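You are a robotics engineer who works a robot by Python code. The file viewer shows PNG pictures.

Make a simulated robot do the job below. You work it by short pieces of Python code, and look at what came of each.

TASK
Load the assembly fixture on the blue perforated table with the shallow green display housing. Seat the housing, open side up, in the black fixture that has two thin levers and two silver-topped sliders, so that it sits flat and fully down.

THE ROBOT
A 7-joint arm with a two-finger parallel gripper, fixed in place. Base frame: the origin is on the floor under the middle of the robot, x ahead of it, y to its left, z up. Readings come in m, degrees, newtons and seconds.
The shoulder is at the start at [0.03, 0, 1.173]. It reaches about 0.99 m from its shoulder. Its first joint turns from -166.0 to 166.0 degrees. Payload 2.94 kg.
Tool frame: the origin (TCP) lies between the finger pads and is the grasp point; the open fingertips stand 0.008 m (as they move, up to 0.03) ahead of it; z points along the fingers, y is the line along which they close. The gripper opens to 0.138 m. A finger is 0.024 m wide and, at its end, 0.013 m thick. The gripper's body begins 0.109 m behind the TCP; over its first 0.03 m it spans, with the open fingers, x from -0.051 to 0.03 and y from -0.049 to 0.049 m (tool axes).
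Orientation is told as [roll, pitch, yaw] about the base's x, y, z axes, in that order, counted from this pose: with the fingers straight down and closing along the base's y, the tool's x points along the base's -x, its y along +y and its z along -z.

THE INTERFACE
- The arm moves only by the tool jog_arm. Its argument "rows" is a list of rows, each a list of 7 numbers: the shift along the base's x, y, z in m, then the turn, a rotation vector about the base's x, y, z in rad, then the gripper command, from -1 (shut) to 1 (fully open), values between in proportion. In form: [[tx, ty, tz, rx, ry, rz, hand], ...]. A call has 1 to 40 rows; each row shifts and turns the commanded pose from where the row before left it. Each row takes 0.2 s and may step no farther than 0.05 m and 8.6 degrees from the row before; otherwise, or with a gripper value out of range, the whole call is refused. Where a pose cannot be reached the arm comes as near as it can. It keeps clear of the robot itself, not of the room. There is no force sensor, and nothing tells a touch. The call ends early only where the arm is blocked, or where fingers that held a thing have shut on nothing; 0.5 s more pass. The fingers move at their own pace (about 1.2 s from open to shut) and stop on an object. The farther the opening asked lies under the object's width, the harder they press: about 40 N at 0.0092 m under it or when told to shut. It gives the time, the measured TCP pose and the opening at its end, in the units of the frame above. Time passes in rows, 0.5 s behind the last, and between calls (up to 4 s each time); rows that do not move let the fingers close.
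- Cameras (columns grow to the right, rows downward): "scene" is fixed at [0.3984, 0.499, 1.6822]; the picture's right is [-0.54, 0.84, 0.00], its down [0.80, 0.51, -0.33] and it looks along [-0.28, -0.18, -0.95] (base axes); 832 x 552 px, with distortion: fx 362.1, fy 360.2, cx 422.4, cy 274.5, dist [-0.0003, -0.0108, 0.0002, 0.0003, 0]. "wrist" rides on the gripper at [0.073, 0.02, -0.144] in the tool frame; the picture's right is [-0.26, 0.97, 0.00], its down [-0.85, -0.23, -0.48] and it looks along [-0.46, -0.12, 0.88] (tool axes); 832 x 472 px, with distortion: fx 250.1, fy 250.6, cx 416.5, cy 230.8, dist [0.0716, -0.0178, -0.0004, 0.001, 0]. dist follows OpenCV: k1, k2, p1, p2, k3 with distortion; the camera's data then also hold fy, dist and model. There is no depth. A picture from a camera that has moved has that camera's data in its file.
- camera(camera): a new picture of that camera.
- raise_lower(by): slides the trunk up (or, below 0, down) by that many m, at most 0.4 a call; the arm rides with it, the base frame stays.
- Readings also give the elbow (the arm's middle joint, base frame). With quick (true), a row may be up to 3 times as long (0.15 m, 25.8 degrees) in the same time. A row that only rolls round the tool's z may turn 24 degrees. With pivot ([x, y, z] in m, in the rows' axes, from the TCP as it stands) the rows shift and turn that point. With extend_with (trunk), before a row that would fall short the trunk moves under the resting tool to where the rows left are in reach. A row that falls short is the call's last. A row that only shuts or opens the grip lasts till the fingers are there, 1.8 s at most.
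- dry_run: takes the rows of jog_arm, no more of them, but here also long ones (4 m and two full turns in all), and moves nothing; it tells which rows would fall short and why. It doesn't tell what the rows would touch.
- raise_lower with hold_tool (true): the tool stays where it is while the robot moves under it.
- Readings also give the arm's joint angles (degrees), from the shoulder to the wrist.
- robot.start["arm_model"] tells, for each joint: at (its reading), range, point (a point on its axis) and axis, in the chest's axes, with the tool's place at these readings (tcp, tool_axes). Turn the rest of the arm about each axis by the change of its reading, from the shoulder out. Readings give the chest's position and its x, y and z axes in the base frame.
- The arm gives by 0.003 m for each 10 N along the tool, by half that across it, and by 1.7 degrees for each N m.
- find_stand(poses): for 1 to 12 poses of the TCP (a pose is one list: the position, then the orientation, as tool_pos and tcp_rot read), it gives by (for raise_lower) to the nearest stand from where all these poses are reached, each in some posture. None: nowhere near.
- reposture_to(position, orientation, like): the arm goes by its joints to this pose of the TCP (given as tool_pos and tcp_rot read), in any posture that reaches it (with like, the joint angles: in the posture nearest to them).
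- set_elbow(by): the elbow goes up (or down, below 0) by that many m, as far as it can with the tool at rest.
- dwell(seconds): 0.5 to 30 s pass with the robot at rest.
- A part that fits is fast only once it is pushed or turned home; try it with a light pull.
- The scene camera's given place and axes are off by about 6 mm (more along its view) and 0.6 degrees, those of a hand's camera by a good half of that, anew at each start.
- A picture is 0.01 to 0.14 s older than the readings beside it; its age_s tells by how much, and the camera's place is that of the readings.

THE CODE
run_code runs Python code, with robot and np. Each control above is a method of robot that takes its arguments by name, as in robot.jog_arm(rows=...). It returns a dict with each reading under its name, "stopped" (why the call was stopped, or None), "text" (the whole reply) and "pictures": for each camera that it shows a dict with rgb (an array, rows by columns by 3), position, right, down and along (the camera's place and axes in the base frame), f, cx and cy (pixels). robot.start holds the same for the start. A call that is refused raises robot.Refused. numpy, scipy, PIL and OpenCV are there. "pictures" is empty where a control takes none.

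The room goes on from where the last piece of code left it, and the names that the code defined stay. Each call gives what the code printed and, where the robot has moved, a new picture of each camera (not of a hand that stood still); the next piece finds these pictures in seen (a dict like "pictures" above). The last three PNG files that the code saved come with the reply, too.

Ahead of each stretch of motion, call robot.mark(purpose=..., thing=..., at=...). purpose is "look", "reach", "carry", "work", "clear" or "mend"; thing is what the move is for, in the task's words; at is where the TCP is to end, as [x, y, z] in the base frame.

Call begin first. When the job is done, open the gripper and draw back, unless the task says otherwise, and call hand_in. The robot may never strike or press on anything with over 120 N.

Request:
begin()

```text
The code runs in /workdir/runs/start0.
clock: 0.0
tool_pos: [0.1998, 0.3822, 1.2689]
tcp_rot: [0.0, 0.1, 0.1]
opening: 0.1379
joint angles: [-69.9, 5.4, -4.2, 88.3, 0.4, 86.3, 65.6]
elbow: [0.0537, 0.0627, 1.5285]
trunk travel left (down, up): [-0.394, 0.06]
chest position: [0.0004, 0.0002, 1.1741]
chest axes: [[1.0, 0.0004, 0.0], [-0.0004, 1.0, 0.0], [0.0, 0.0, 1.0]]
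at 0 s; pictures: scene, wrist
```

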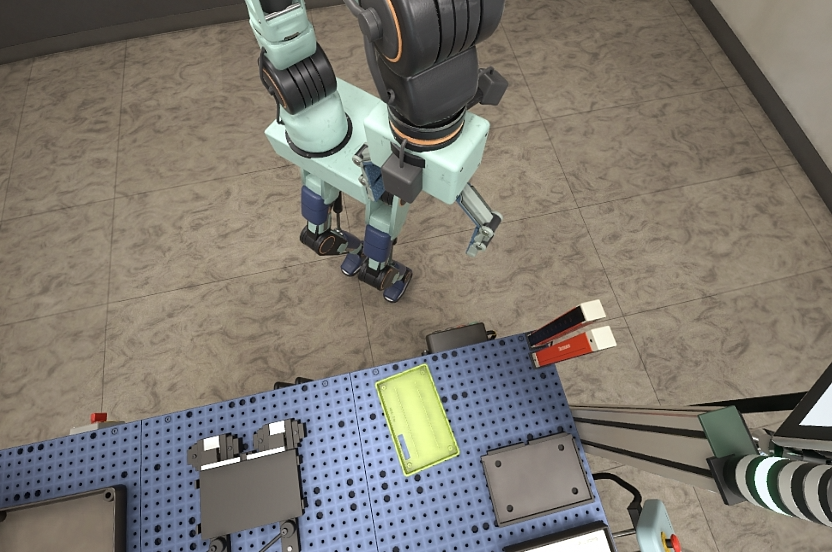

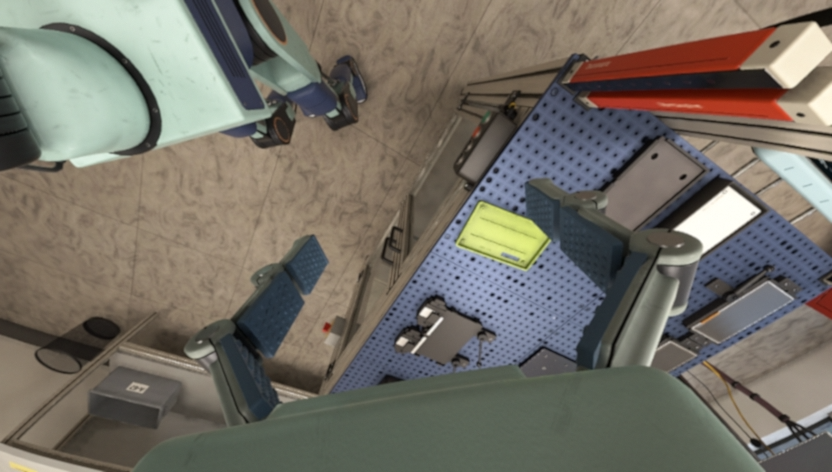

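```python
from PIL import Image
import cv2
s=robot.start
print({k:(v if k not in('pictures',) else None) for k,v in s.items()})
for n,p in s['pictures'].items():
    print(n,{k:v for k,v in p.items() if k!='rgb'})
    Image.fromarray(p['rgb']).save(f'{n}0.png')
def crop(p,box,sc,name):
    im=Image.fromarray(p['rgb'] if isinstance(p,dict) else p).crop(box)
    im=im.resize((int(im.width*sc),int(im.height*sc)),Image.BICUBIC); im.save(name)
S0=s['pictures']['scene'];W0=s['pictures']['wrist']
crop(S0,(170,400,330,552),6,'a.png')
crop(S0,(350,345,490,495),6,'b.png')
crop(W0,(380,180,580,380),5,'c.png')
```

```text
{'stopped': None, 'text': 'clock: 0.0\ntool_pos: [0.1998, 0.3822, 1.2689]\ntcp_rot: [0.0, 0.1, 0.1]\nopening: 0.1379\njoint angles: [-69.9, 5.4, -4.2, 88.3, 0.4, 86.3, 65.6]\nelbow: [0.0537, 0.0627, 1.5285]\ntrunk travel left (down, up): [-0.394, 0.06]\nchest position: [0.0004, 0.0002, 1.1741]\nchest axes: [[1.0, 0.0004, 0.0], [-0.0004, 1.0, 0.0], [0.0, 0.0, 1.0]]', 'clock': 0.0, 'tool_pos': [0.1998, 0.3822, 1.2689], 'tcp_rot': [0.0, 0.1, 0.1], 'opening': 0.1379, 'joint angles': [-69.9, 5.4, -4.2, 88.3, 0.4, 86.3, 65.6], 'elbow': [0.0537, 0.0627, 1.5285], 'trunk travel left (down, up)': [-0.394, 0.06], 'chest position': [0.0004, 0.0002, 1.1741], 'chest axes': [[1.0, 0.0004, 0.0], [-0.0004, 1.0, 0.0], [0.0, 0.0, 1.0]], 'pictures': None, 'arm_model': {'at': [-69.87, 5.39, -4.24, 88.3, 0.39, 86.33, 65.56], 'range': [[-164.0, 164.0], [-84.0, 118.0], [-147.0, 147.0], [2.0, 147.0], [-164.0, 164.0], [-115.0, 115.0], [-172.0, 172.0]], 'point': [[0.03, 0.0, -0.14], [0.03, 0.0, 0.0], [0.0335, 0.0095, 0.1075], [0.0557, 0.0628, 0.3552], [0.1025, 0.1667, 0.3822], [0.2006, 0.383, 0.3669], [0.2006, 0.383, 0.2969]], 'axis': [[0.0, 0.0, -1.0], [-0.9389, 0.3442, 0.0], [0.0323, 0.0882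, 0.9956], [-0.911, 0.4123, -0.0069], [0.4119, 0.909, -0.0641], [-0.9109, 0.4127, -0.0002], [0.0001, -0.0002, -1.0]], 'slides': [False, False, False, False, False, False, False], 'tcp': [0.2006, 0.383, 0.0949], 'tool_axes': [[-1.0, -0.0011, -0.0001], [-0.0011, 1.0, -0.0002], [0.0001, -0.0002, -1.0]]}}
scene {'position': array([0.3984, 0.499 , 1.6822]), 'right': array([-0.5367,  0.8438,  0.    ]), 'down': array([ 0.7976,  0.5073, -0.3264]), 'along': array([-0.2754, -0.1752, -0.9452]), 'f': 362.1, 'cx': 422.4, 'cy': 274.5, 'fy': 360.2, 'dist': array([-0.0003, -0.0108,  0.0002,  0.0003,  0.    ]), 'model': 'radial', 'age_s': 0.063}
wrist {'position': array([0.1271, 0.4031, 1.4139]), 'right': array([2.602e-01, 9.656e-01, 9.000e-04]), 'down': array([ 0.8493, -0.2293,  0.4757]), 'along': array([ 0.4595, -0.123 , -0.8796]), 'f': 250.1, 'cx': 416.5, 'cy': 230.8, 'fy': 250.6, 'dist': array([ 0.0716, -0.0178, -0.0004,  0.001 ,  0.    ]), 'model': 'radial', 'age_s': 0.036}
at 0 s; pictures: a.png, b.png, c.png
```

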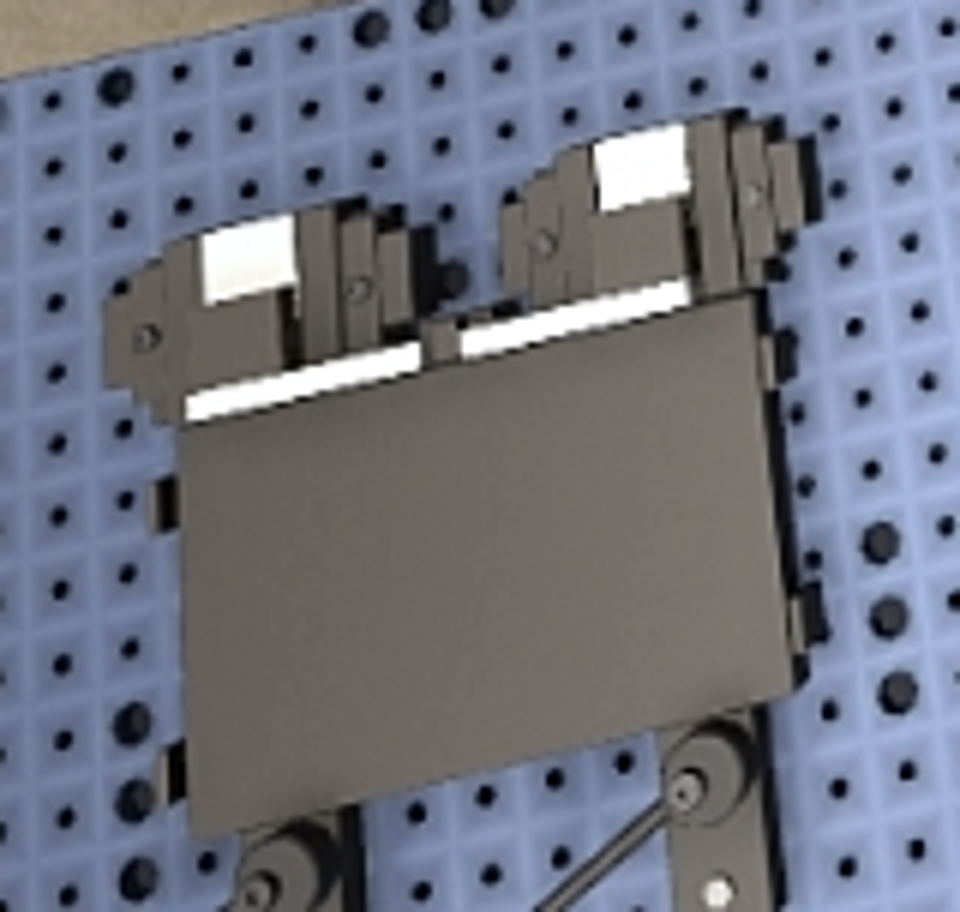

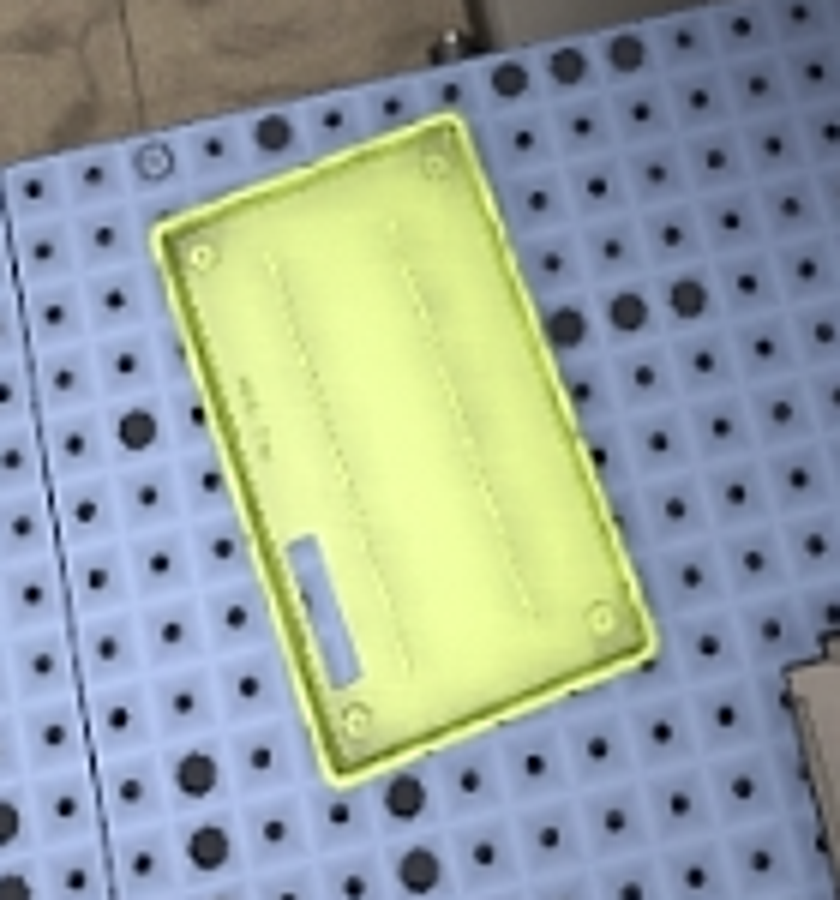

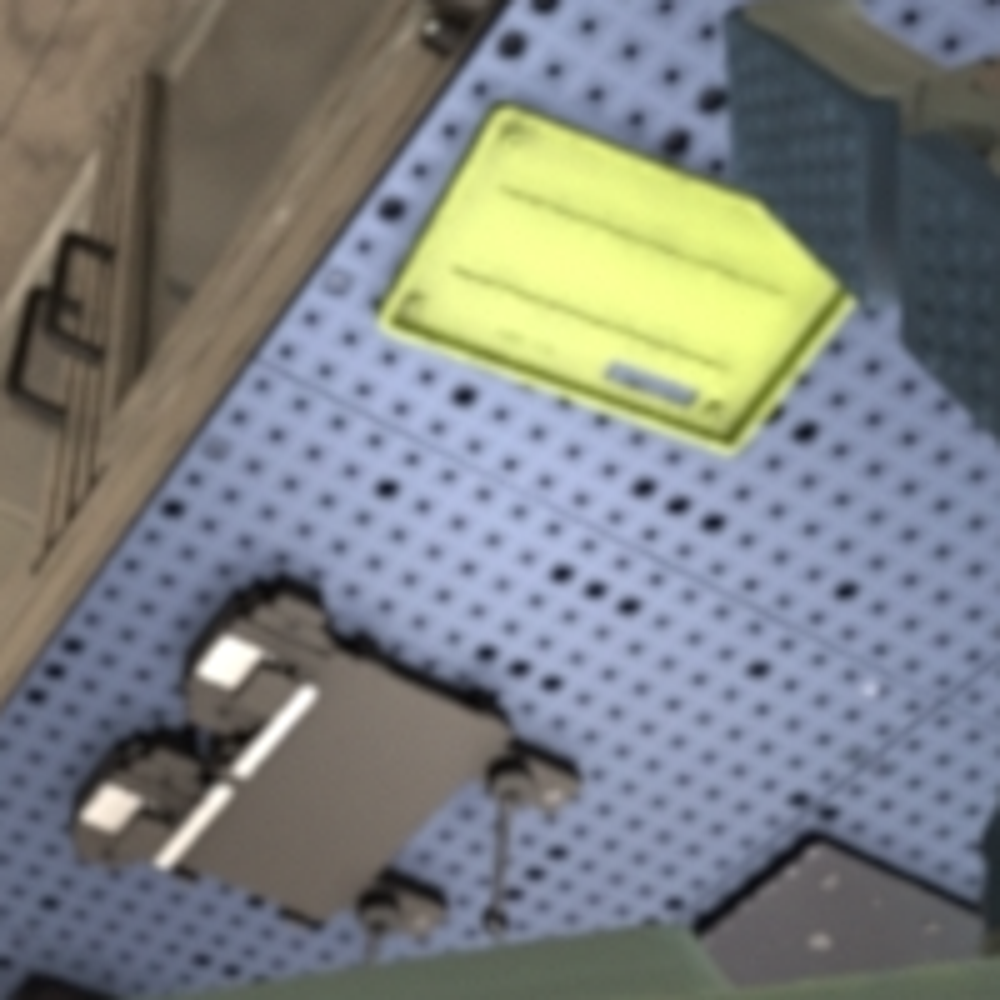

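```python
from scipy.spatial.transform import Rotation as Rot
from scipy.optimize import least_squares
np.set_printoptions(precision=4,suppress=True,linewidth=150)
def KD(p): return np.array([[p['f'],0,p['cx']],[0,p['fy'],p['cy']],[0,0,1.]]),np.array(p['dist'],float)
def RM(p):
    R=np.array([p['right'],p['down'],p['along']]).T
    u,_,vt=np.linalg.svd(R); return u@vt
def ray(p,uv):
    K,D=KD(p)
    x=cv2.undistortPointsIter(np.array(uv,float).reshape(-1,1,2),K,D,None,None,(3,100,1e-10)).reshape(-1,2)
    d=np.c_[x,np.ones(len(x))]@RM(p).T
    return (d/np.linalg.norm(d,axis=1)[:,None]).squeeze()
def proj(p,X):
    K,D=KD(p)
    Xc=(np.array(X,float).reshape(-1,3)-p['position'])@RM(p)
    return cv2.projectPoints(Xc,np.zeros(3),np.zeros(3),K,D)[0].reshape(-1,2).squeeze()
def onz(p,uv,z):
    d=np.atleast_2d(ray(p,uv)); t=(z-p['position'][2])/d[:,2]
    return (p['position']+d*t[:,None]).squeeze()
def tri(obs):
    A=np.zeros((3,3));b=np.zeros(3)
    for p,uv in obs:
        d=ray(p,uv);M=np.eye(3)-np.outer(d,d);A+=M;b+=M@p['position']
    X=np.linalg.solve(A,b)
    return X,[np.round(proj(p,X)-uv,1) for p,uv in obs]
def un(box,sc,uv): return np.array([box[0]+(uv[0]+.5)/sc-.5,box[1]+(uv[1]+.5)/sc-.5])
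a=lambda *uv:un((170,400),6,uv); b=lambda *uv:un((350,345),6,uv); c=lambda *uv:un((380,180),5,uv)
pairs={'hole1':(b(272,132),c(391,209)),'ring':(b(153,161),c(337,282)),'hole2':(b(136,429),c(463,395)),'h3':(b(195,774),c(644,487)),'h4':(b(208,847),c(678,505)),'h5':(b(404,797),c(775,413)),'h6':(b(418,870),c(805,432)),'h7':(b(627,311),c(712,100)),
'cornTL':(b(152,232),c(378,322)),'cornTR':(b(458,110),c(499,100)),'cornBL':(b(335,790),c(737,455)),
'sl1':(a(642,167),c(230,662)),'sl2':(a(250,259),c(110,807)),'barR':(a(688,292),c(311,688)),'barL':(a(187,410),c(161,864)),'h8':(a(880,541),c(486,653)),'h9':(a(897,692),c(552,684)),'screw':(a(716,892),c(553,797))}
for k,(u,v) in pairs.items(): print(k,*tri([(S0,u),(W0,v)]))
```

```text
hole1 [0.3754 0.4234 0.9425] [array([1.6, 0.5]), array([-1.4,  0.8])]
ring [0.4045 0.3949 0.9412] [array([1.3, 0.5]), array([-1.1,  0.6])]
hole2 [0.4751 0.4379 0.9441] [array([1.3, 0.4]), array([-1.1,  0.6])]
h3 [0.5446 0.5093 0.9482] [array([1.6, 0.5]), array([-1.2,  0.6])]
h4 [0.5585 0.5234 0.9488] [array([1.6, 0.4]), array([-1.1,  0.6])]
h5 [0.5148 0.5665 0.9514] [array([2.4, 0.5]), array([-1.9,  1. ])]
h6 [0.5294 0.5797 0.9502] [array([2. , 0.4]), array([-1.5,  0.8])]
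h7 [0.36   0.552  0.9463] [array([2.3, 0.3]), array([-2.1,  1.3])]
cornTL [0.4229 0.4084 0.9507] [array([1.2, 0.4]), array([-1. ,  0.5])]
cornTR [0.3364 0.4722 0.9488] [array([1.9, 0.4]), array([-1.7,  1.1])]
cornBL [0.5227 0.5462 0.964 ] [array([1.7, 0.4]), array([-1.3,  0.7])]
sl1 [0.5828 0.3026 0.9682] [array([0.5, 0.3]), array([-0.4,  0.2])]
sl2 [0.6674 0.2176 0.9665] [array([-0.1, -0.1]), array([ 0.1, -0. ])]
barR [0.5995 0.3385 0.9777] [array([0.5, 0.2]), array([-0.3,  0.2])]
barL [0.7035 0.2349 0.9773] [array([0.2, 0.1]), array([-0.1,  0.1])]
h8 [0.6294 0.4239 0.9488] [array([0.9, 0.4]), array([-0.6,  0.3])]
h9 [0.657  0.4524 0.9505] [array([1.1, 0.4]), array([-0.7,  0.3])]
screw [0.7168 0.4404 0.968 ] [array([0.9, 0.3]), array([-0.5,  0.3])]
at 0 s; pictures: none, as the robot has not moved
```

```python
def ortho(p,z,ctr,ang,w,h,res,name=None):
    # image right = u axis (angle ang), image down = u rotated by -90deg (seen from above)
    u=np.array([np.cos(ang),np.sin(ang)]);v=np.array([np.sin(ang),-np.cos(ang)])
    nx,ny=int(w/res),int(h/res)
    gx,gy=np.meshgrid((np.arange(nx)-nx/2)*res,(np.arange(ny)-ny/2)*res)
    XY=np.array(ctr)[:2]+gx[...,None]*u+gy[...,None]*v
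    X=np.concatenate([XY,np.full((ny,nx,1),z)],-1).reshape(-1,3)
    uv=fproj(p,X).reshape(ny,nx,2).astype(np.float32)
    im=cv2.remap(p['rgb'],uv[...,0],uv[...,1],cv2.INTER_CUBIC)
    if name: Image.fromarray(im).save(name)
    return im
def fproj(p,X):
    Xc=(np.array(X,float).reshape(-1,3)-p['position'])@RM(p)
    x=Xc[:,0]/Xc[:,2];y=Xc[:,1]/Xc[:,2];r2=x*x+y*y
    k1,k2,p1,p2,k3=p['dist'];g=1+k1*r2+k2*r2*r2+k3*r2**3
    xd=x*g+2*p1*x*y+p2*(r2+2*x*x);yd=y*g+p1*(r2+2*y*y)+2*p2*x*y
    uv=np.c_[p['f']*xd+p['cx'],p['fy']*yd+p['cy']]
    uv[(Xc[:,2]<=0)|(r2>4.2)]=-1e4
    return uv
_=ortho(S0,0.946,(0.56,0.45),np.radians(135),0.8,0.55,0.0006,'a.png')
_=ortho(W0,0.946,(0.56,0.45),np.radians(135),0.8,0.55,0.0006,'b.png')
```

```text
at 0 s; pictures: a.png, b.png
```

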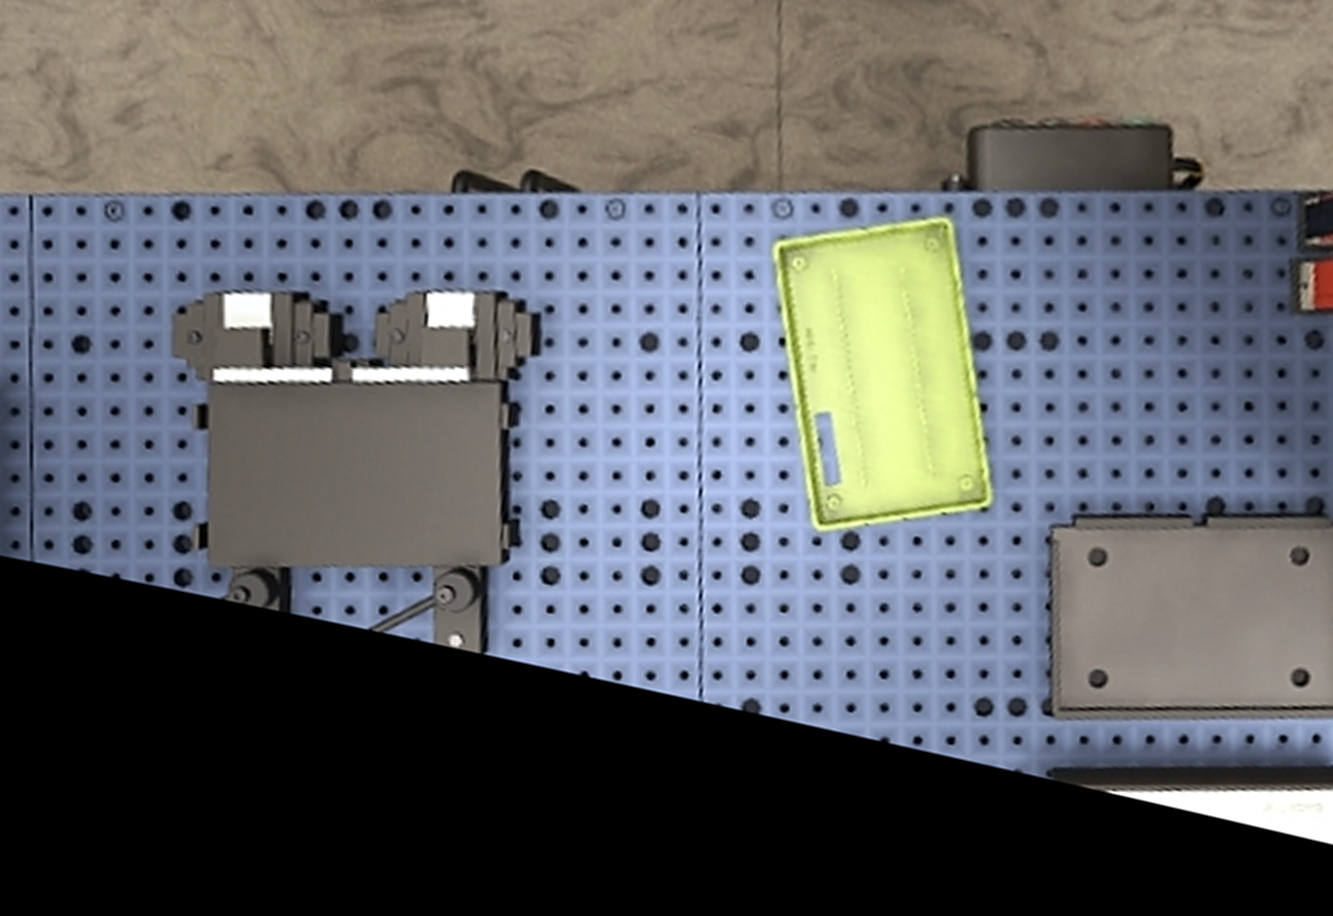

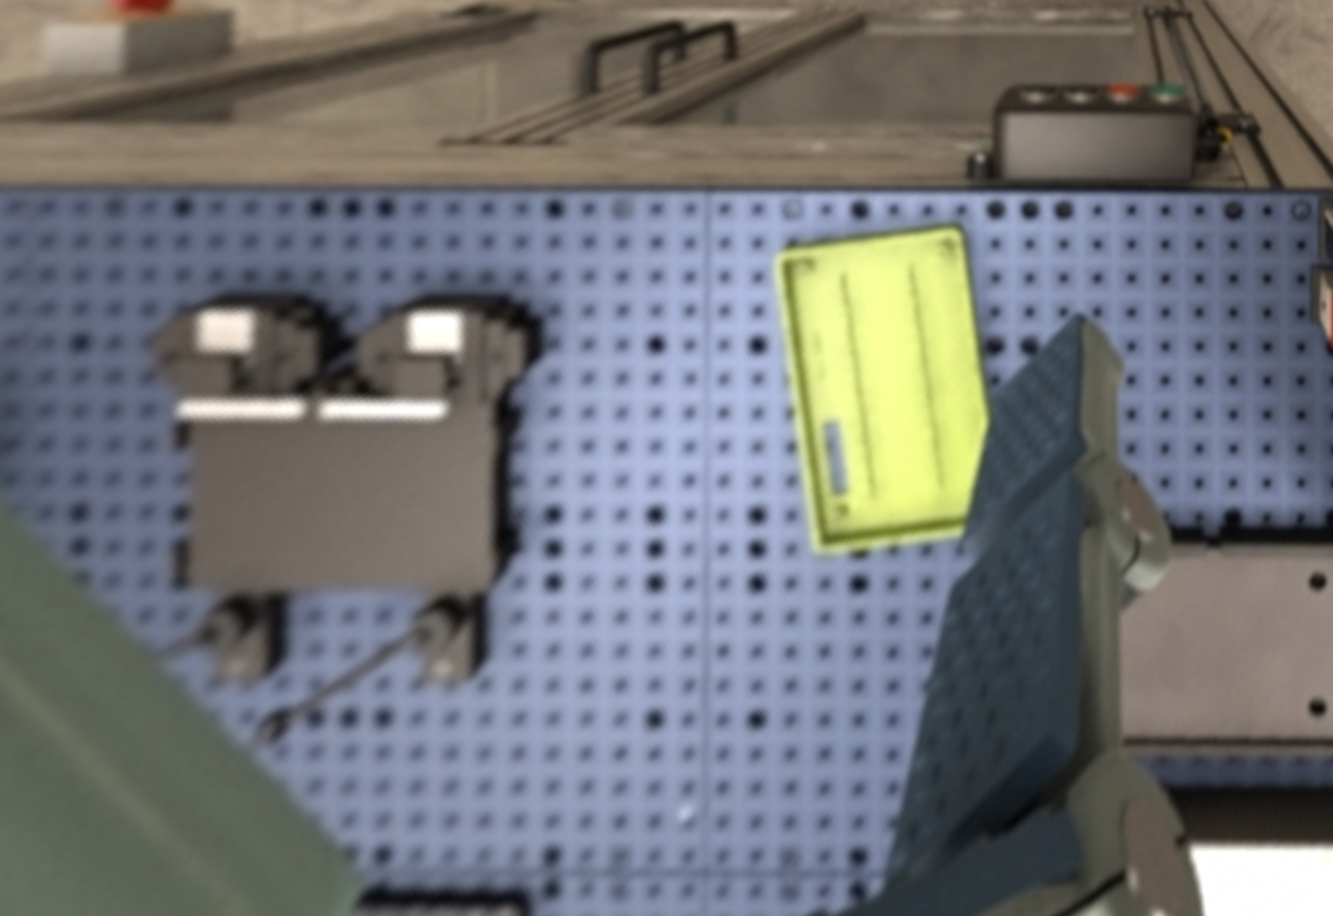

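```python
from scipy import ndimage as ndi
def Rz(a): return Rot.from_euler('z',a,degrees=True).as_matrix()
# table frame: X away from robot, Y left, origin at a hole
def o2b(px,py,ctr=(0.56,0.45),res=0.0006,nx=1333,ny=916):
    ang=np.radians(135);u=np.array([np.cos(ang),np.sin(ang)]);v=np.array([np.sin(ang),-np.cos(ang)])
    return np.array(ctr)+(px-nx/2)*res*u+(py-ny/2)*res*v
def withpose(p,R,t):
    q=dict(p);q['position']=np.array(t);q['right'],q['down'],q['along']=R[:,0],R[:,1],R[:,2];return q
def pnp(p,X,uv,R0,t0,fs=0.3):
    def f(x): return (fproj(withpose(p,Rot.from_rotvec(x[:3]).as_matrix()@R0,t0+x[3:]),X)-uv).ravel()
    r=least_squares(f,np.zeros(6),loss='soft_l1',f_scale=fs)
    return withpose(p,Rot.from_rotvec(r.x[:3]).as_matrix()@R0,t0+r.x[3:]),r.fun.reshape(-1,2)
def patch(p,X0,half,res):
    g=np.arange(-half,half+1e-9,res);gx,gy=np.meshgrid(g,g,indexing='ij')
    X=np.stack([gx+X0[0],gy+X0[1],0*gx+X0[2]],-1)
    uv=fproj(p,X.reshape(-1,3)).reshape(len(g),len(g),2).astype(np.float32)
    H,W=p['rgb'].shape[:2]
    if uv.min()<2 or uv[...,0].max()>W-3 or uv[...,1].max()>H-3: return None,gx,gy
    return cv2.remap(p['rgb'],uv[...,0],uv[...,1],cv2.INTER_CUBIC).astype(float),gx,gy
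def holes(p,ir=range(0,20),jr=range(-20,18)):
    Xs=[];U=[]
    for i in ir:
        for j in jr:
            X0=np.array([i*.02,j*.02,0]);cur=X0.copy();ok=True
            for it in range(3):
                im,gx,gy=patch(p,cur,0.009,0.0005)
                if im is None: ok=False;break
                r=np.hypot(gx,gy);ring=(r>0.0072)&(r<0.009)
                if ((im[...,2]-im[...,0])[ring].min()<15) or ((im[...,2]-im[...,1])[ring].min()<12) or im[...,2][ring].min()<0.72*np.median(im[...,2][ring]) or np.median(im[...,2][ring])<95: ok=False;break
                g=im[...,2];bg=np.median(g[ring]);mn=g[r<0.006].min()
                if mn>0.8*bg: ok=False;break
                w=np.clip(bg-0.4*(bg-mn)-g,0,None)*(r<0.0072)
                cur=cur+np.array([(w*gx).sum(),(w*gy).sum(),0])/w.sum()
            if ok and np.linalg.norm(cur-X0)<0.007: Xs.append(X0);U.append(fproj(p,cur)[0])
    return np.array(Xs),np.array(U)
def gridfit(pt,n=2):
    for k in range(n):
        X,U=holes(pt);pt,res=pnp(pt,X,U,RM(pt),pt['position'])
    e=np.linalg.norm(res,axis=1);keep=e<max(0.5,3*np.median(e))
    pt['X'],pt['U']=X[keep],U[keep]
    print('holes',len(X),'kept',keep.sum(),'med err',np.median(e).round(3),'cam',pt['position'])
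    return pt
def initT(p,pts):
    X=np.array([[i*.02,j*.02,0] for (i,j),_ in pts]);U=np.array([proj(p,np.r_[o2b(*q),0.946]) for _,q in pts])
    O=np.r_[o2b(716,208),0.946]
    return pnp(p,X,U,Rz(-45)@RM(p),Rz(-45)@(p['position']-O))[0]
ST=gridfit(initT(S0,[((0,4),(849,208)),((0,-16),(181,210)),((11,1),(750,575)),((10,-19),(82,544)),((0,15),(1215,207)),((11,-5),(550,576))]))
WT0=gridfit(initT(W0,[((0,4),(860,209)),((0,-16),(183,207)),((11,1),(757,583)),((10,-19),(80,546)),((0,15),(1233,210)),((11,-5),(553,582))]))
for p,q in((S0,ST),(W0,WT0)):
    R=RM(p)@RM(q).T;t=p['position']-R@q['position'];print(Rot.from_matrix(R).as_euler('xyz',degrees=True),t)
for k,(u,v) in pairs.items(): print(k,*tri([(ST,u),(WT0,v)]))
```

```text
holes 300 kept 299 med err 0.069 cam [0.0714 0.1165 0.7371]
holes 340 kept 333 med err 0.08 cam [-0.1853  0.2346  0.4598]
[-0.2277 -0.061  45.2131] [0.4334 0.3648 0.9455]
[ 0.1058 -0.1932 44.8818] [0.4244 0.3693 0.9543]
hole1 [-0.0004  0.08    0.0009] [array([0.1, 0. ]), array([-0.1,  0.1])]
ring [-0.      0.0399 -0.0003] [array([0.1, 0. ]), array([-0.1,  0. ])]
hole2 [ 0.0799  0.0197 -0.0009] [array([0., 0.]), array([-0.,  0.])]
h3 [ 0.18    0.02   -0.0004] [array([0.1, 0. ]), array([-0.1,  0. ])]
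h4 [ 0.2     0.0199 -0.0004] [array([-0., -0.]), array([ 0., -0.])]
h5 [0.1999 0.0809 0.0018] [array([0.5, 0.1]), array([-0.4,  0.2])]
h6 [0.2198 0.0799 0.0001] [array([0.1, 0. ]), array([-0.1,  0. ])]
h7 [0.0797 0.18   0.0004] [array([0., 0.]), array([-0.,  0.])]
cornTL [0.0224 0.0362 0.0079] [array([-0.1, -0. ]), array([ 0.1, -0. ])]
cornTR [0.0066 0.141  0.0066] [array([0., 0.]), array([-0.,  0.])]
cornBL [0.191  0.0612 0.0146] [array([-0., -0.]), array([ 0., -0.])]
sl1 [ 0.0606 -0.1503  0.0229] [array([0.1, 0.1]), array([-0.1,  0. ])]
sl2 [ 0.0604 -0.2692  0.021 ] [array([-0.1, -0.1]), array([ 0.1, -0. ])]
barR [ 0.0978 -0.1376  0.031 ] [array([-0.1, -0. ]), array([ 0.1, -0. ])]
barL [ 0.0981 -0.2833  0.0305] [array([0.2, 0.1]), array([-0.1,  0.1])]
h8 [ 0.1794 -0.0996  0.0005] [array([-0., -0.]), array([ 0., -0.])]
h9 [ 0.2195 -0.0996  0.001 ] [array([0.1, 0. ]), array([-0.1,  0. ])]
screw [ 0.2537 -0.1507  0.0175] [array([0.1, 0. ]), array([-0.,  0.])]
at 0 s; pictures: none, as the robot has not moved
```

```python
def avgpic(cam,n=8):
    ps=[robot.camera(camera=cam)['pictures'][cam] for _ in range(n)]
    q=dict(ps[-1]);st=np.array([p['rgb'] for p in ps],float);q['rgb']=np.round(st.mean(0)).astype(np.uint8);print(cam,'noise',st.std(0).mean());return q
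ST['rgb']=avgpic('scene',4)['rgb'];WT0['rgb']=avgpic('wrist',4)['rgb']
from PIL import ImageDraw
def top(p,z,x0,x1,y0,y1,res,name=None,tick=0.01):
    # table frame: image down = X, right = Y
    xs=np.arange(x0,x1,res);ys=np.arange(y0,y1,res);gx,gy=np.meshgrid(xs,ys,indexing='ij')
    uv=fproj(p,np.stack([gx,gy,0*gx+z],-1).reshape(-1,3)).reshape(len(xs),len(ys),2).astype(np.float32)
    im=Image.fromarray(cv2.remap(p['rgb'],uv[...,0],uv[...,1],cv2.INTER_CUBIC));d=ImageDraw.Draw(im)
    for x in np.arange(np.ceil(x0/tick)*tick,x1,tick): r=(x-x0)/res;d.line([0,r,8,r],fill='red');d.text((10,r-5),f'{x*1000:.0f}',fill='red')
    for y in np.arange(np.ceil(y0/tick)*tick,y1,tick): r=(y-y0)/res;d.line([r,0,r,8],fill='red');d.text((r-8,10),f'{y*1000:.0f}',fill='red')
    if name: im.save(name)
    return im
def hcat(ims,name):
    W=sum(i.width for i in ims);H=max(i.height for i in ims);o=Image.new('RGB',(W,H));x=0
    for i in ims:o.paste(i,(x,0));x+=i.width
    o.save(name)
hcat([top(p,0.014,-0.01,0.21,0.02,0.18,0.00022) for p in(ST,WT0)],'a.png')
top(ST,0.02,0.03,0.29,-0.33,-0.08,0.00022,'b.png');_=top(WT0,0.02,0.03,0.29,-0.33,-0.08,0.00022,'c.png')
```

```text
scene noise 0.6019581449126886
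wrist noise 3.7621642249237484
at 0 s; pictures: a.png, b.png, c.png
```

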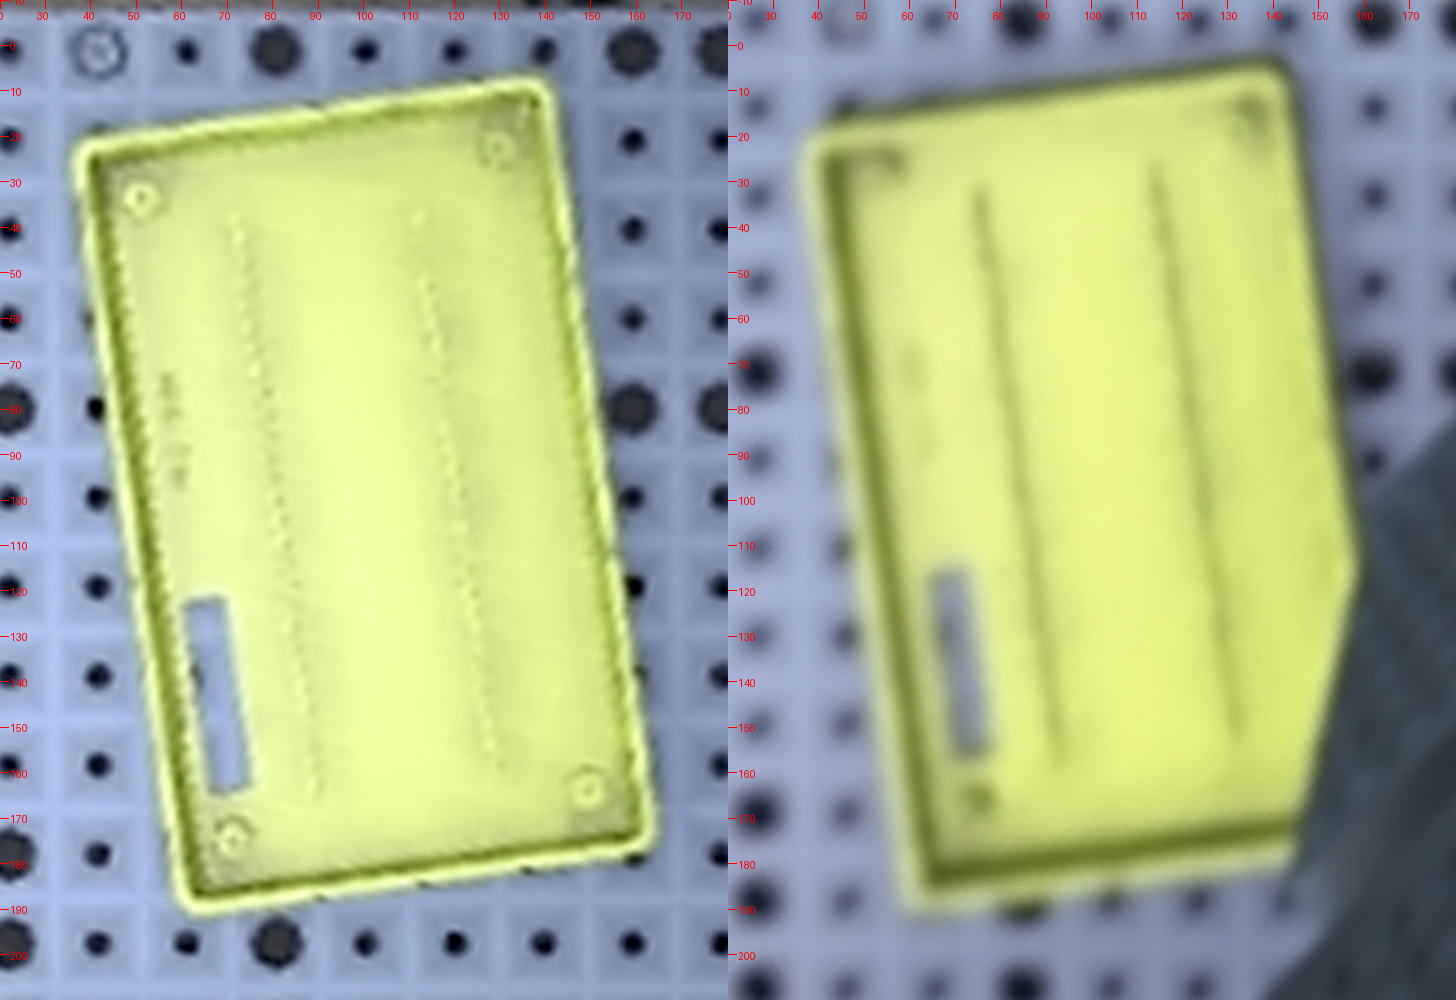

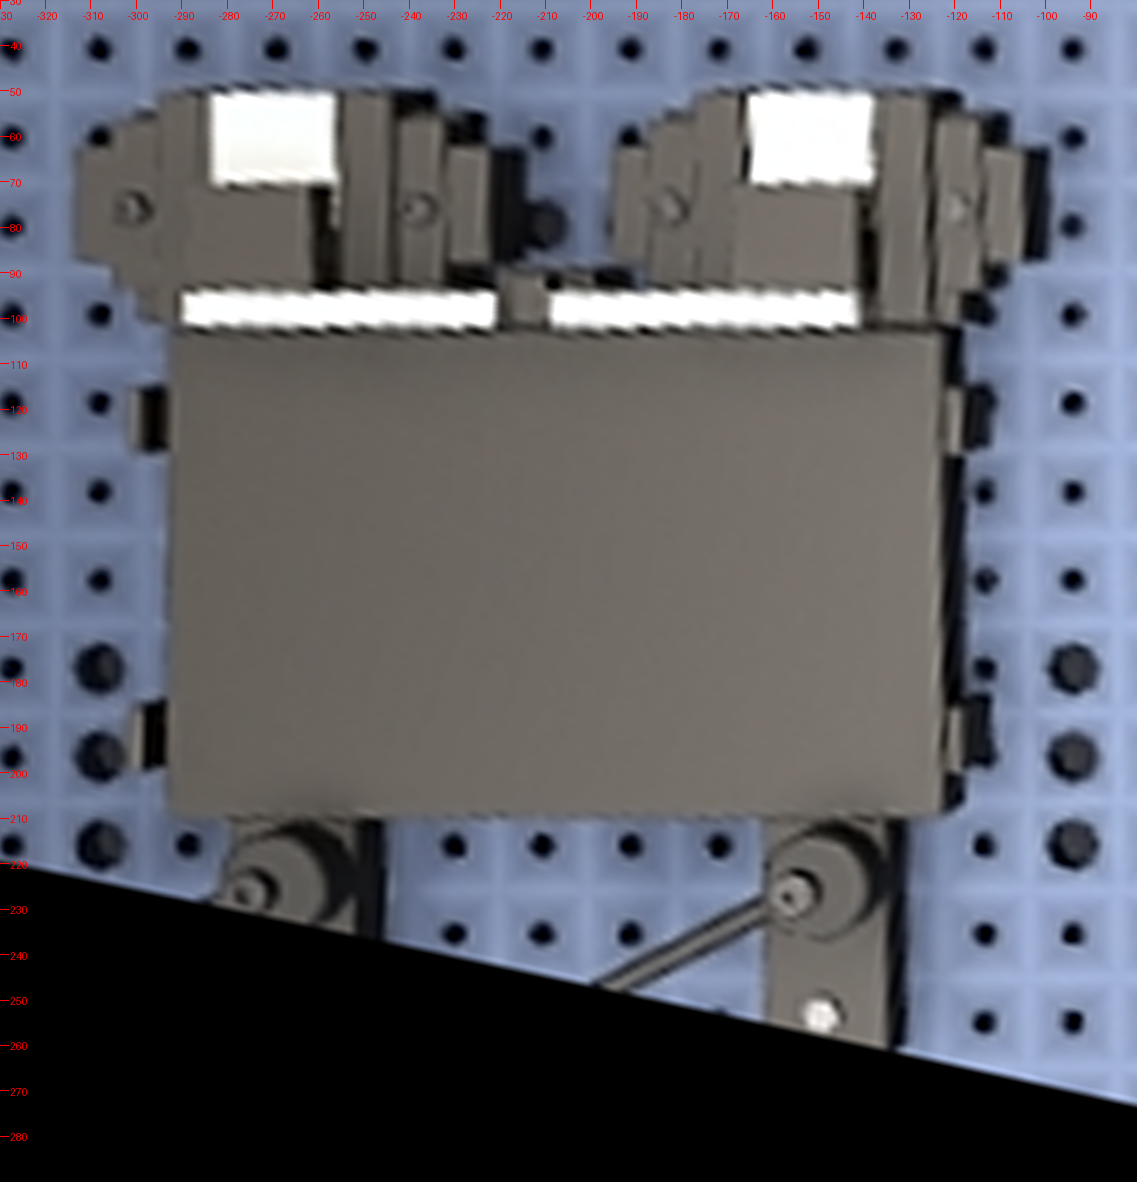

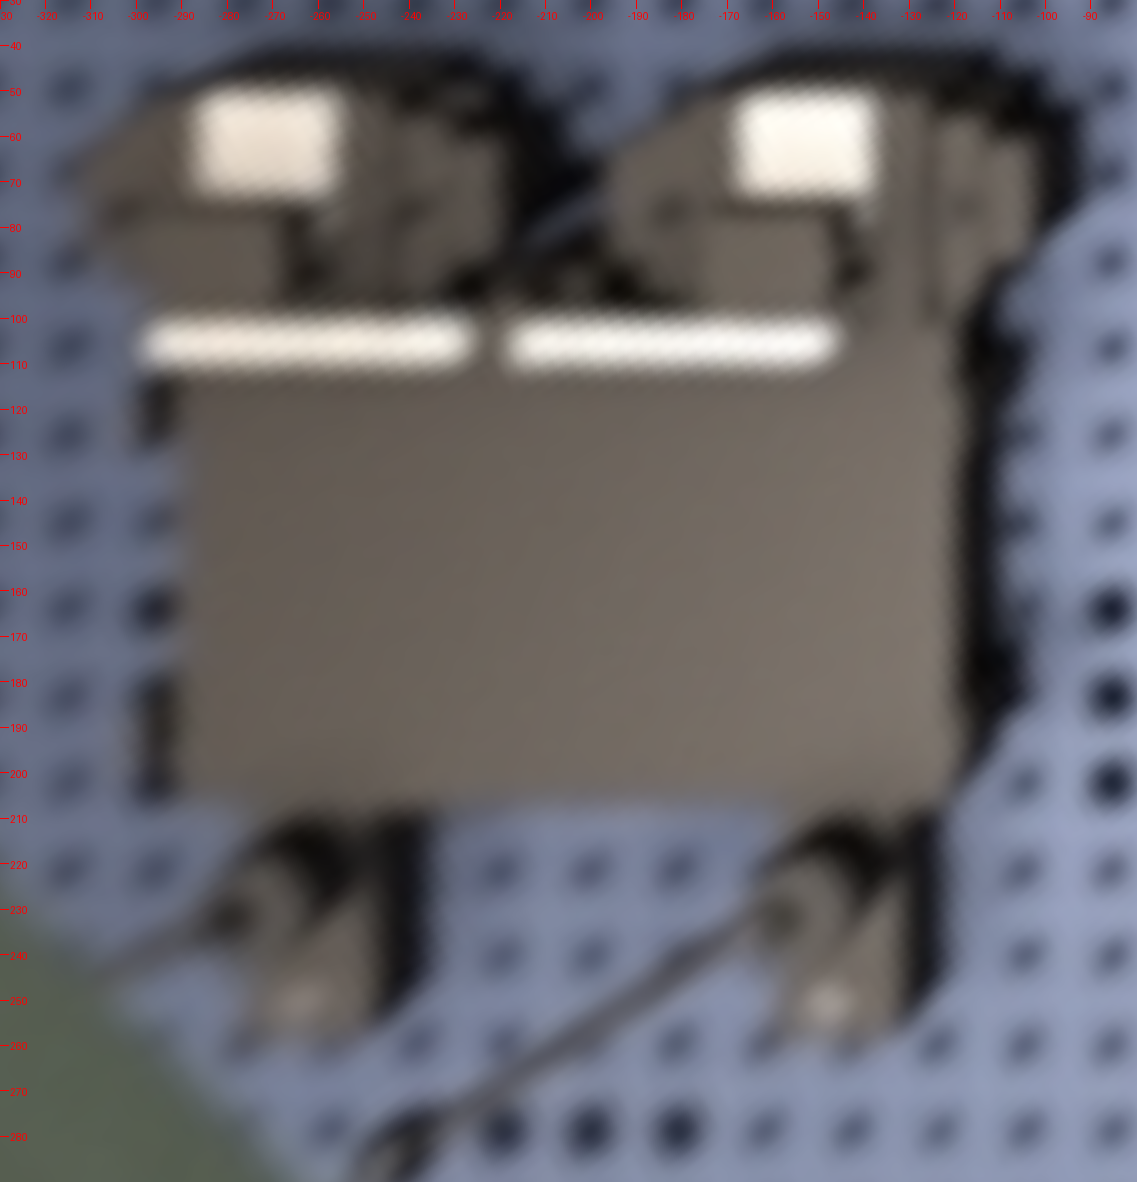

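```python
def samp(p,X):
    sh=X.shape[:-1];uv=fproj(p,X.reshape(-1,3))
    return np.stack([ndi.map_coordinates(p['rgb'][...,k].astype(float),[uv[:,1],uv[:,0]],order=1) for k in range(3)],-1).reshape(*sh,3)
def prof(p,A,B,n,half=0.008,res=0.00025,N=120):
    A,B,n=map(lambda v:np.array(v,float),(A,B,n));t=np.linspace(0,1,N);s=np.arange(-half,half+1e-9,res)
    X=A+t[:,None,None]*(B-A)+s[None,:,None]*n
    return s,samp(p,X)
def cross(s,g,lo=None,hi=None):
    lo=g[-4:].mean() if lo is None else lo; hi=g[:4].mean() if hi is None else hi
    m=(lo+hi)/2;sg=np.sign(hi-lo);k=np.where((g-m)*sg>0)[0].max();k=min(k,len(g)-2)
    return s[k]+(m-g[k])/(g[k+1]-g[k])*(s[1]-s[0])
hc=np.array([0.0992,0.1003]);ha=8.0;L=0.170;Wd=0.105;Hh=0.014
for it in range(3):
    e1=Rz(ha)[:,0];e2=Rz(ha)[:,1];C=np.r_[hc,Hh];out=[]
    for n,tg,d,l in((e1,e2,L/2,Wd/2),(-e1,-e2,L/2,Wd/2),(e2,-e1,Wd/2,L/2),(-e2,e1,Wd/2,L/2)):
        s_,P=prof(ST,C+n*d-tg*(l-.008),C+n*d+tg*(l-.008),n,half=0.005,N=160)
        g=P[...,1]-P[...,2];off=np.array([cross(s_,gi) for gi in g]);t=np.linspace(-(l-.008),l-.008,160)
        k=np.polyfit(t,off,1);out.append(k)
    out=np.array(out)
    hc=hc+e1[:2]*(out[0,1]-out[1,1])/2+e2[:2]*(out[2,1]-out[3,1])/2;L+=out[0,1]+out[1,1];Wd+=out[2,1]+out[3,1];ha-=np.degrees(out[2:,0].mean())
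    print(hc,ha,L,Wd,np.degrees(out[:,0]))
import matplotlib
```

```text
[0.099  0.1001] 8.004914555519324 0.1735555305950383 0.10735195931400794 [ 0.0896  0.0641 -0.0508  0.041 ]
[0.0989 0.1001] 8.026368298511414 0.17367316446785835 0.10756733876529005 [ 0.186   0.0542 -0.0406 -0.0023]
[0.0989 0.1001] 8.029197432378043 0.17368339169144625 0.10758521811300842 [ 0.2078  0.0768 -0.0199  0.0142]
Traceback (most recent call last):
  File "code6", line 23, in <module>
    import matplotlib
ModuleNotFoundError: No module named 'matplotlib'
at 0 s; pictures: none, as the robot has not moved
```

```python
crop(ST,(440,180,520,270),10,'a.png');crop(WT0,(230,215,350,335),8,'b.png');crop(WT0,(505,160,625,280),8,'c.png')
```

```text
at 0 s; pictures: a.png, b.png, c.png
```

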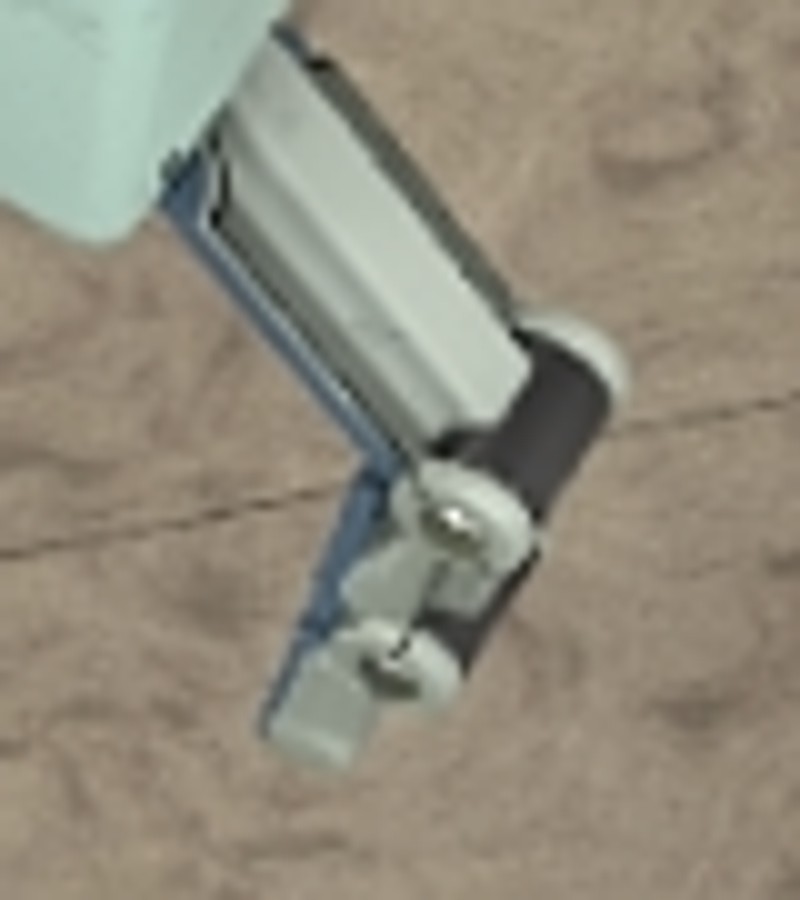

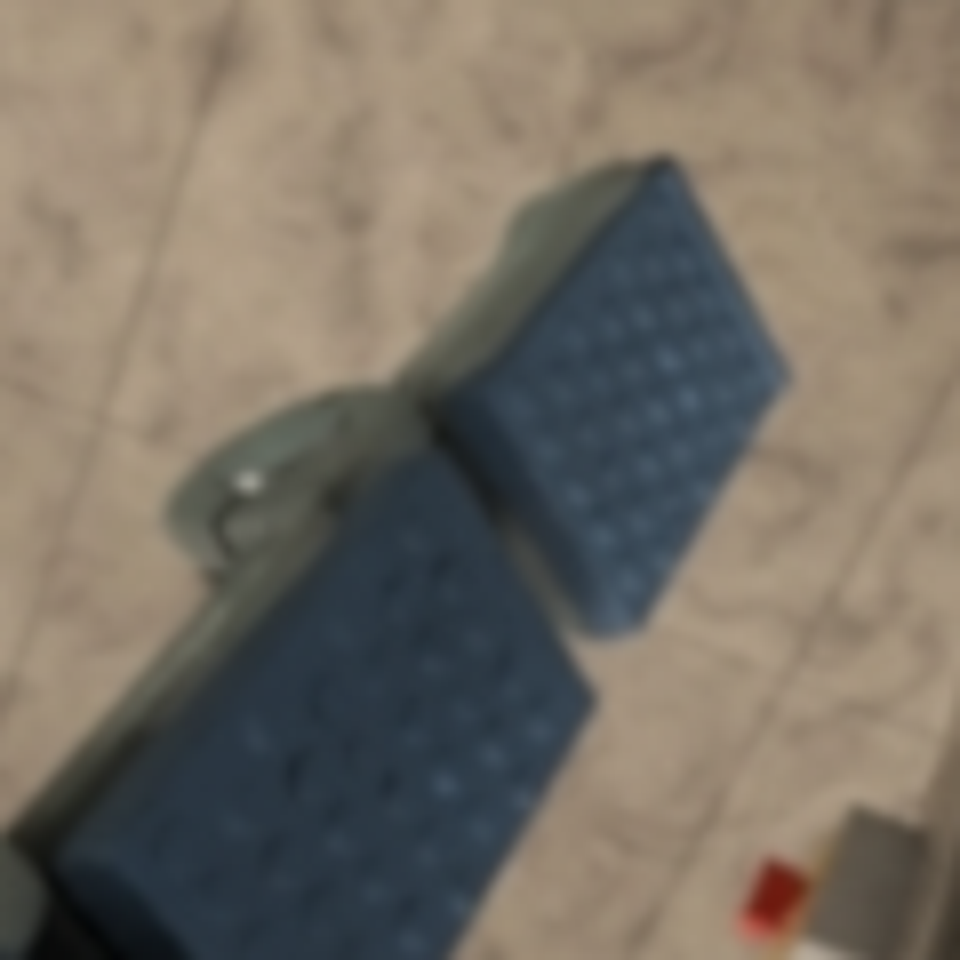

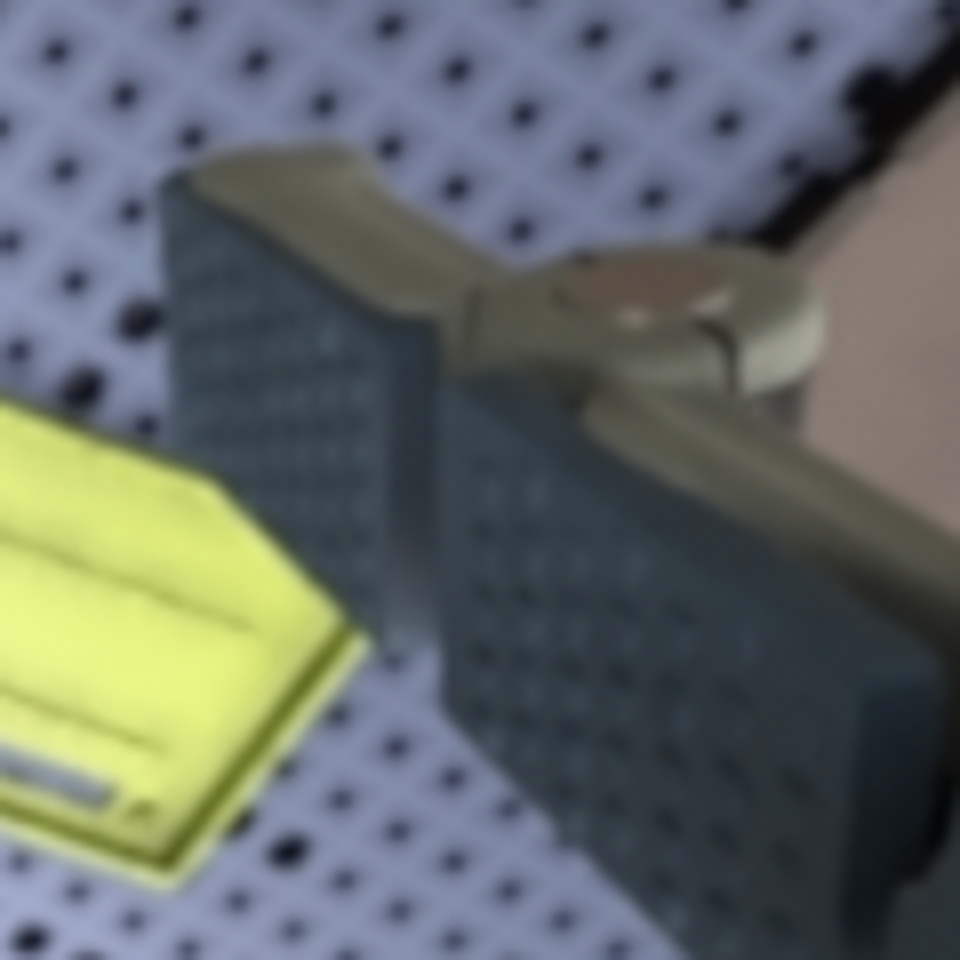

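```python
R0=np.diag([-1.,1,-1])
def Rtool(rpy): return Rot.from_euler('xyz',rpy,degrees=True).as_matrix()@R0
def rpyof(R): return Rot.from_matrix(R@R0.T).as_euler('xyz',degrees=True)
Rt0=Rtool(s['tcp_rot']);pt0=np.array(s['tool_pos'])
Rc_nom=Rt0.T@RM(W0);tc_nom=Rt0.T@(W0['position']-pt0);print(Rc_nom.T,tc_nom)
Wtool=withpose(W0,Rc_nom,tc_nom)
fb=lambda *uv:un((230,215),8,uv);fc=lambda *uv:un((505,160),8,uv)
padU=np.array([fb(672,155),fb(796,378),fc(158,183),fc(170,445)])
padX=np.array([[.012,-.069,.008],[-.012,-.069,.008],[.012,.069,.008],[-.012,.069,.008]])
print(padU,fproj(Wtool,padX));print(onz(Wtool,padU,0.008))
print('stereo corner',tri([(ST,un((440,180),10,(256,730))),(WT0,padU[3])]))
O=np.array([0.427,0.368,0.951]);TY=45.0
def T2B(X): return O+Rz(TY)@np.array(X)
def B2T(X): return Rz(-TY)@(np.array(X)-O)
print(B2T(pt0+Rt0@padX[3]))
def mkrows(p0,Ra,p1,Rb,h0,h1,n=None,ease=True,vmax=0.04,wmax=7.0):
    rv=Rot.from_matrix(Rb@Ra.T).as_rotvec();d=np.array(p1)-p0
    if n is None: n=int(np.ceil(max(np.linalg.norm(d)/vmax,np.degrees(np.linalg.norm(rv))/wmax,1)*(1.5 if ease else 1)))
    t=np.linspace(0,1,n+1);u=t*t*(3-2*t) if ease else t
    return [list(np.r_[d*(u[i+1]-u[i]),rv*(u[i+1]-u[i]),h0+(h1-h0)*u[i+1]]) for i in range(n)]
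hand=lambda w:2*w/0.138-1
for th in (6,9,12):
    Rg=Rtool([0,th,-37]);Rp=Rtool([0,th,-135])
    tipg=T2B(np.r_[hc,0.006]-Rz(ha)[:,0]*0.084);tipp=T2B([0.156,-0.126,0.022])
    pg=tipg-0.03*Rg[:,2];pp=tipp-0.03*Rp[:,2];up=np.array([0,0,.05])
    way=[(pt0,Rt0),(pg+up,Rg),(pg,Rg),(pg+up*1.3,Rg),(pp+up,Rp),(pp,Rp),(pp+2*up,Rp)]
    rows=sum([mkrows(*way[i],*way[i+1],0,0,n=1) for i in range(len(way)-1)],[])
    print(th,Rp[:,2],pg,pp);print(robot.dry_run(rows=rows)['text'])
```

```text
[[-0.2619  0.9651 -0.0014]
 [-0.848  -0.2308 -0.4772]
 [-0.4608 -0.1238  0.8788]] [ 0.0729  0.021  -0.1449]
[[313.5625 233.9375]
 [329.0625 261.8125]
 [524.3125 182.4375]
 [525.8125 215.1875]] [[312.9334 230.0347]
 [327.9263 257.9449]
 [517.1581 178.2045]
 [519.8306 212.5974]]
[[ 0.0091 -0.07    0.008 ]
 [-0.0154 -0.0696  0.008 ]
 [ 0.0081  0.073   0.008 ]
 [-0.015   0.0726  0.008 ]]
stereo corner (array([-0.0899,  0.2102,  0.3108]), [array([-0.2, -0. ]), array([ 0.3, -0.2])])
[-0.0934  0.2111  0.3099]
6 [ 0.0739  0.0739 -0.9945] [0.3782 0.4398 0.9868] [0.6242 0.387  1.0028]
every row is in reach
9 [ 0.1106  0.1106 -0.9877] [0.3794 0.4388 0.9866] [0.6231 0.3859 1.0026]
every row is in reach
12 [ 0.147   0.147  -0.9781] [0.3806 0.4379 0.9863] [0.622  0.3848 1.0023]
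every row is in reach
at 0 s; pictures: scene, wrist
```

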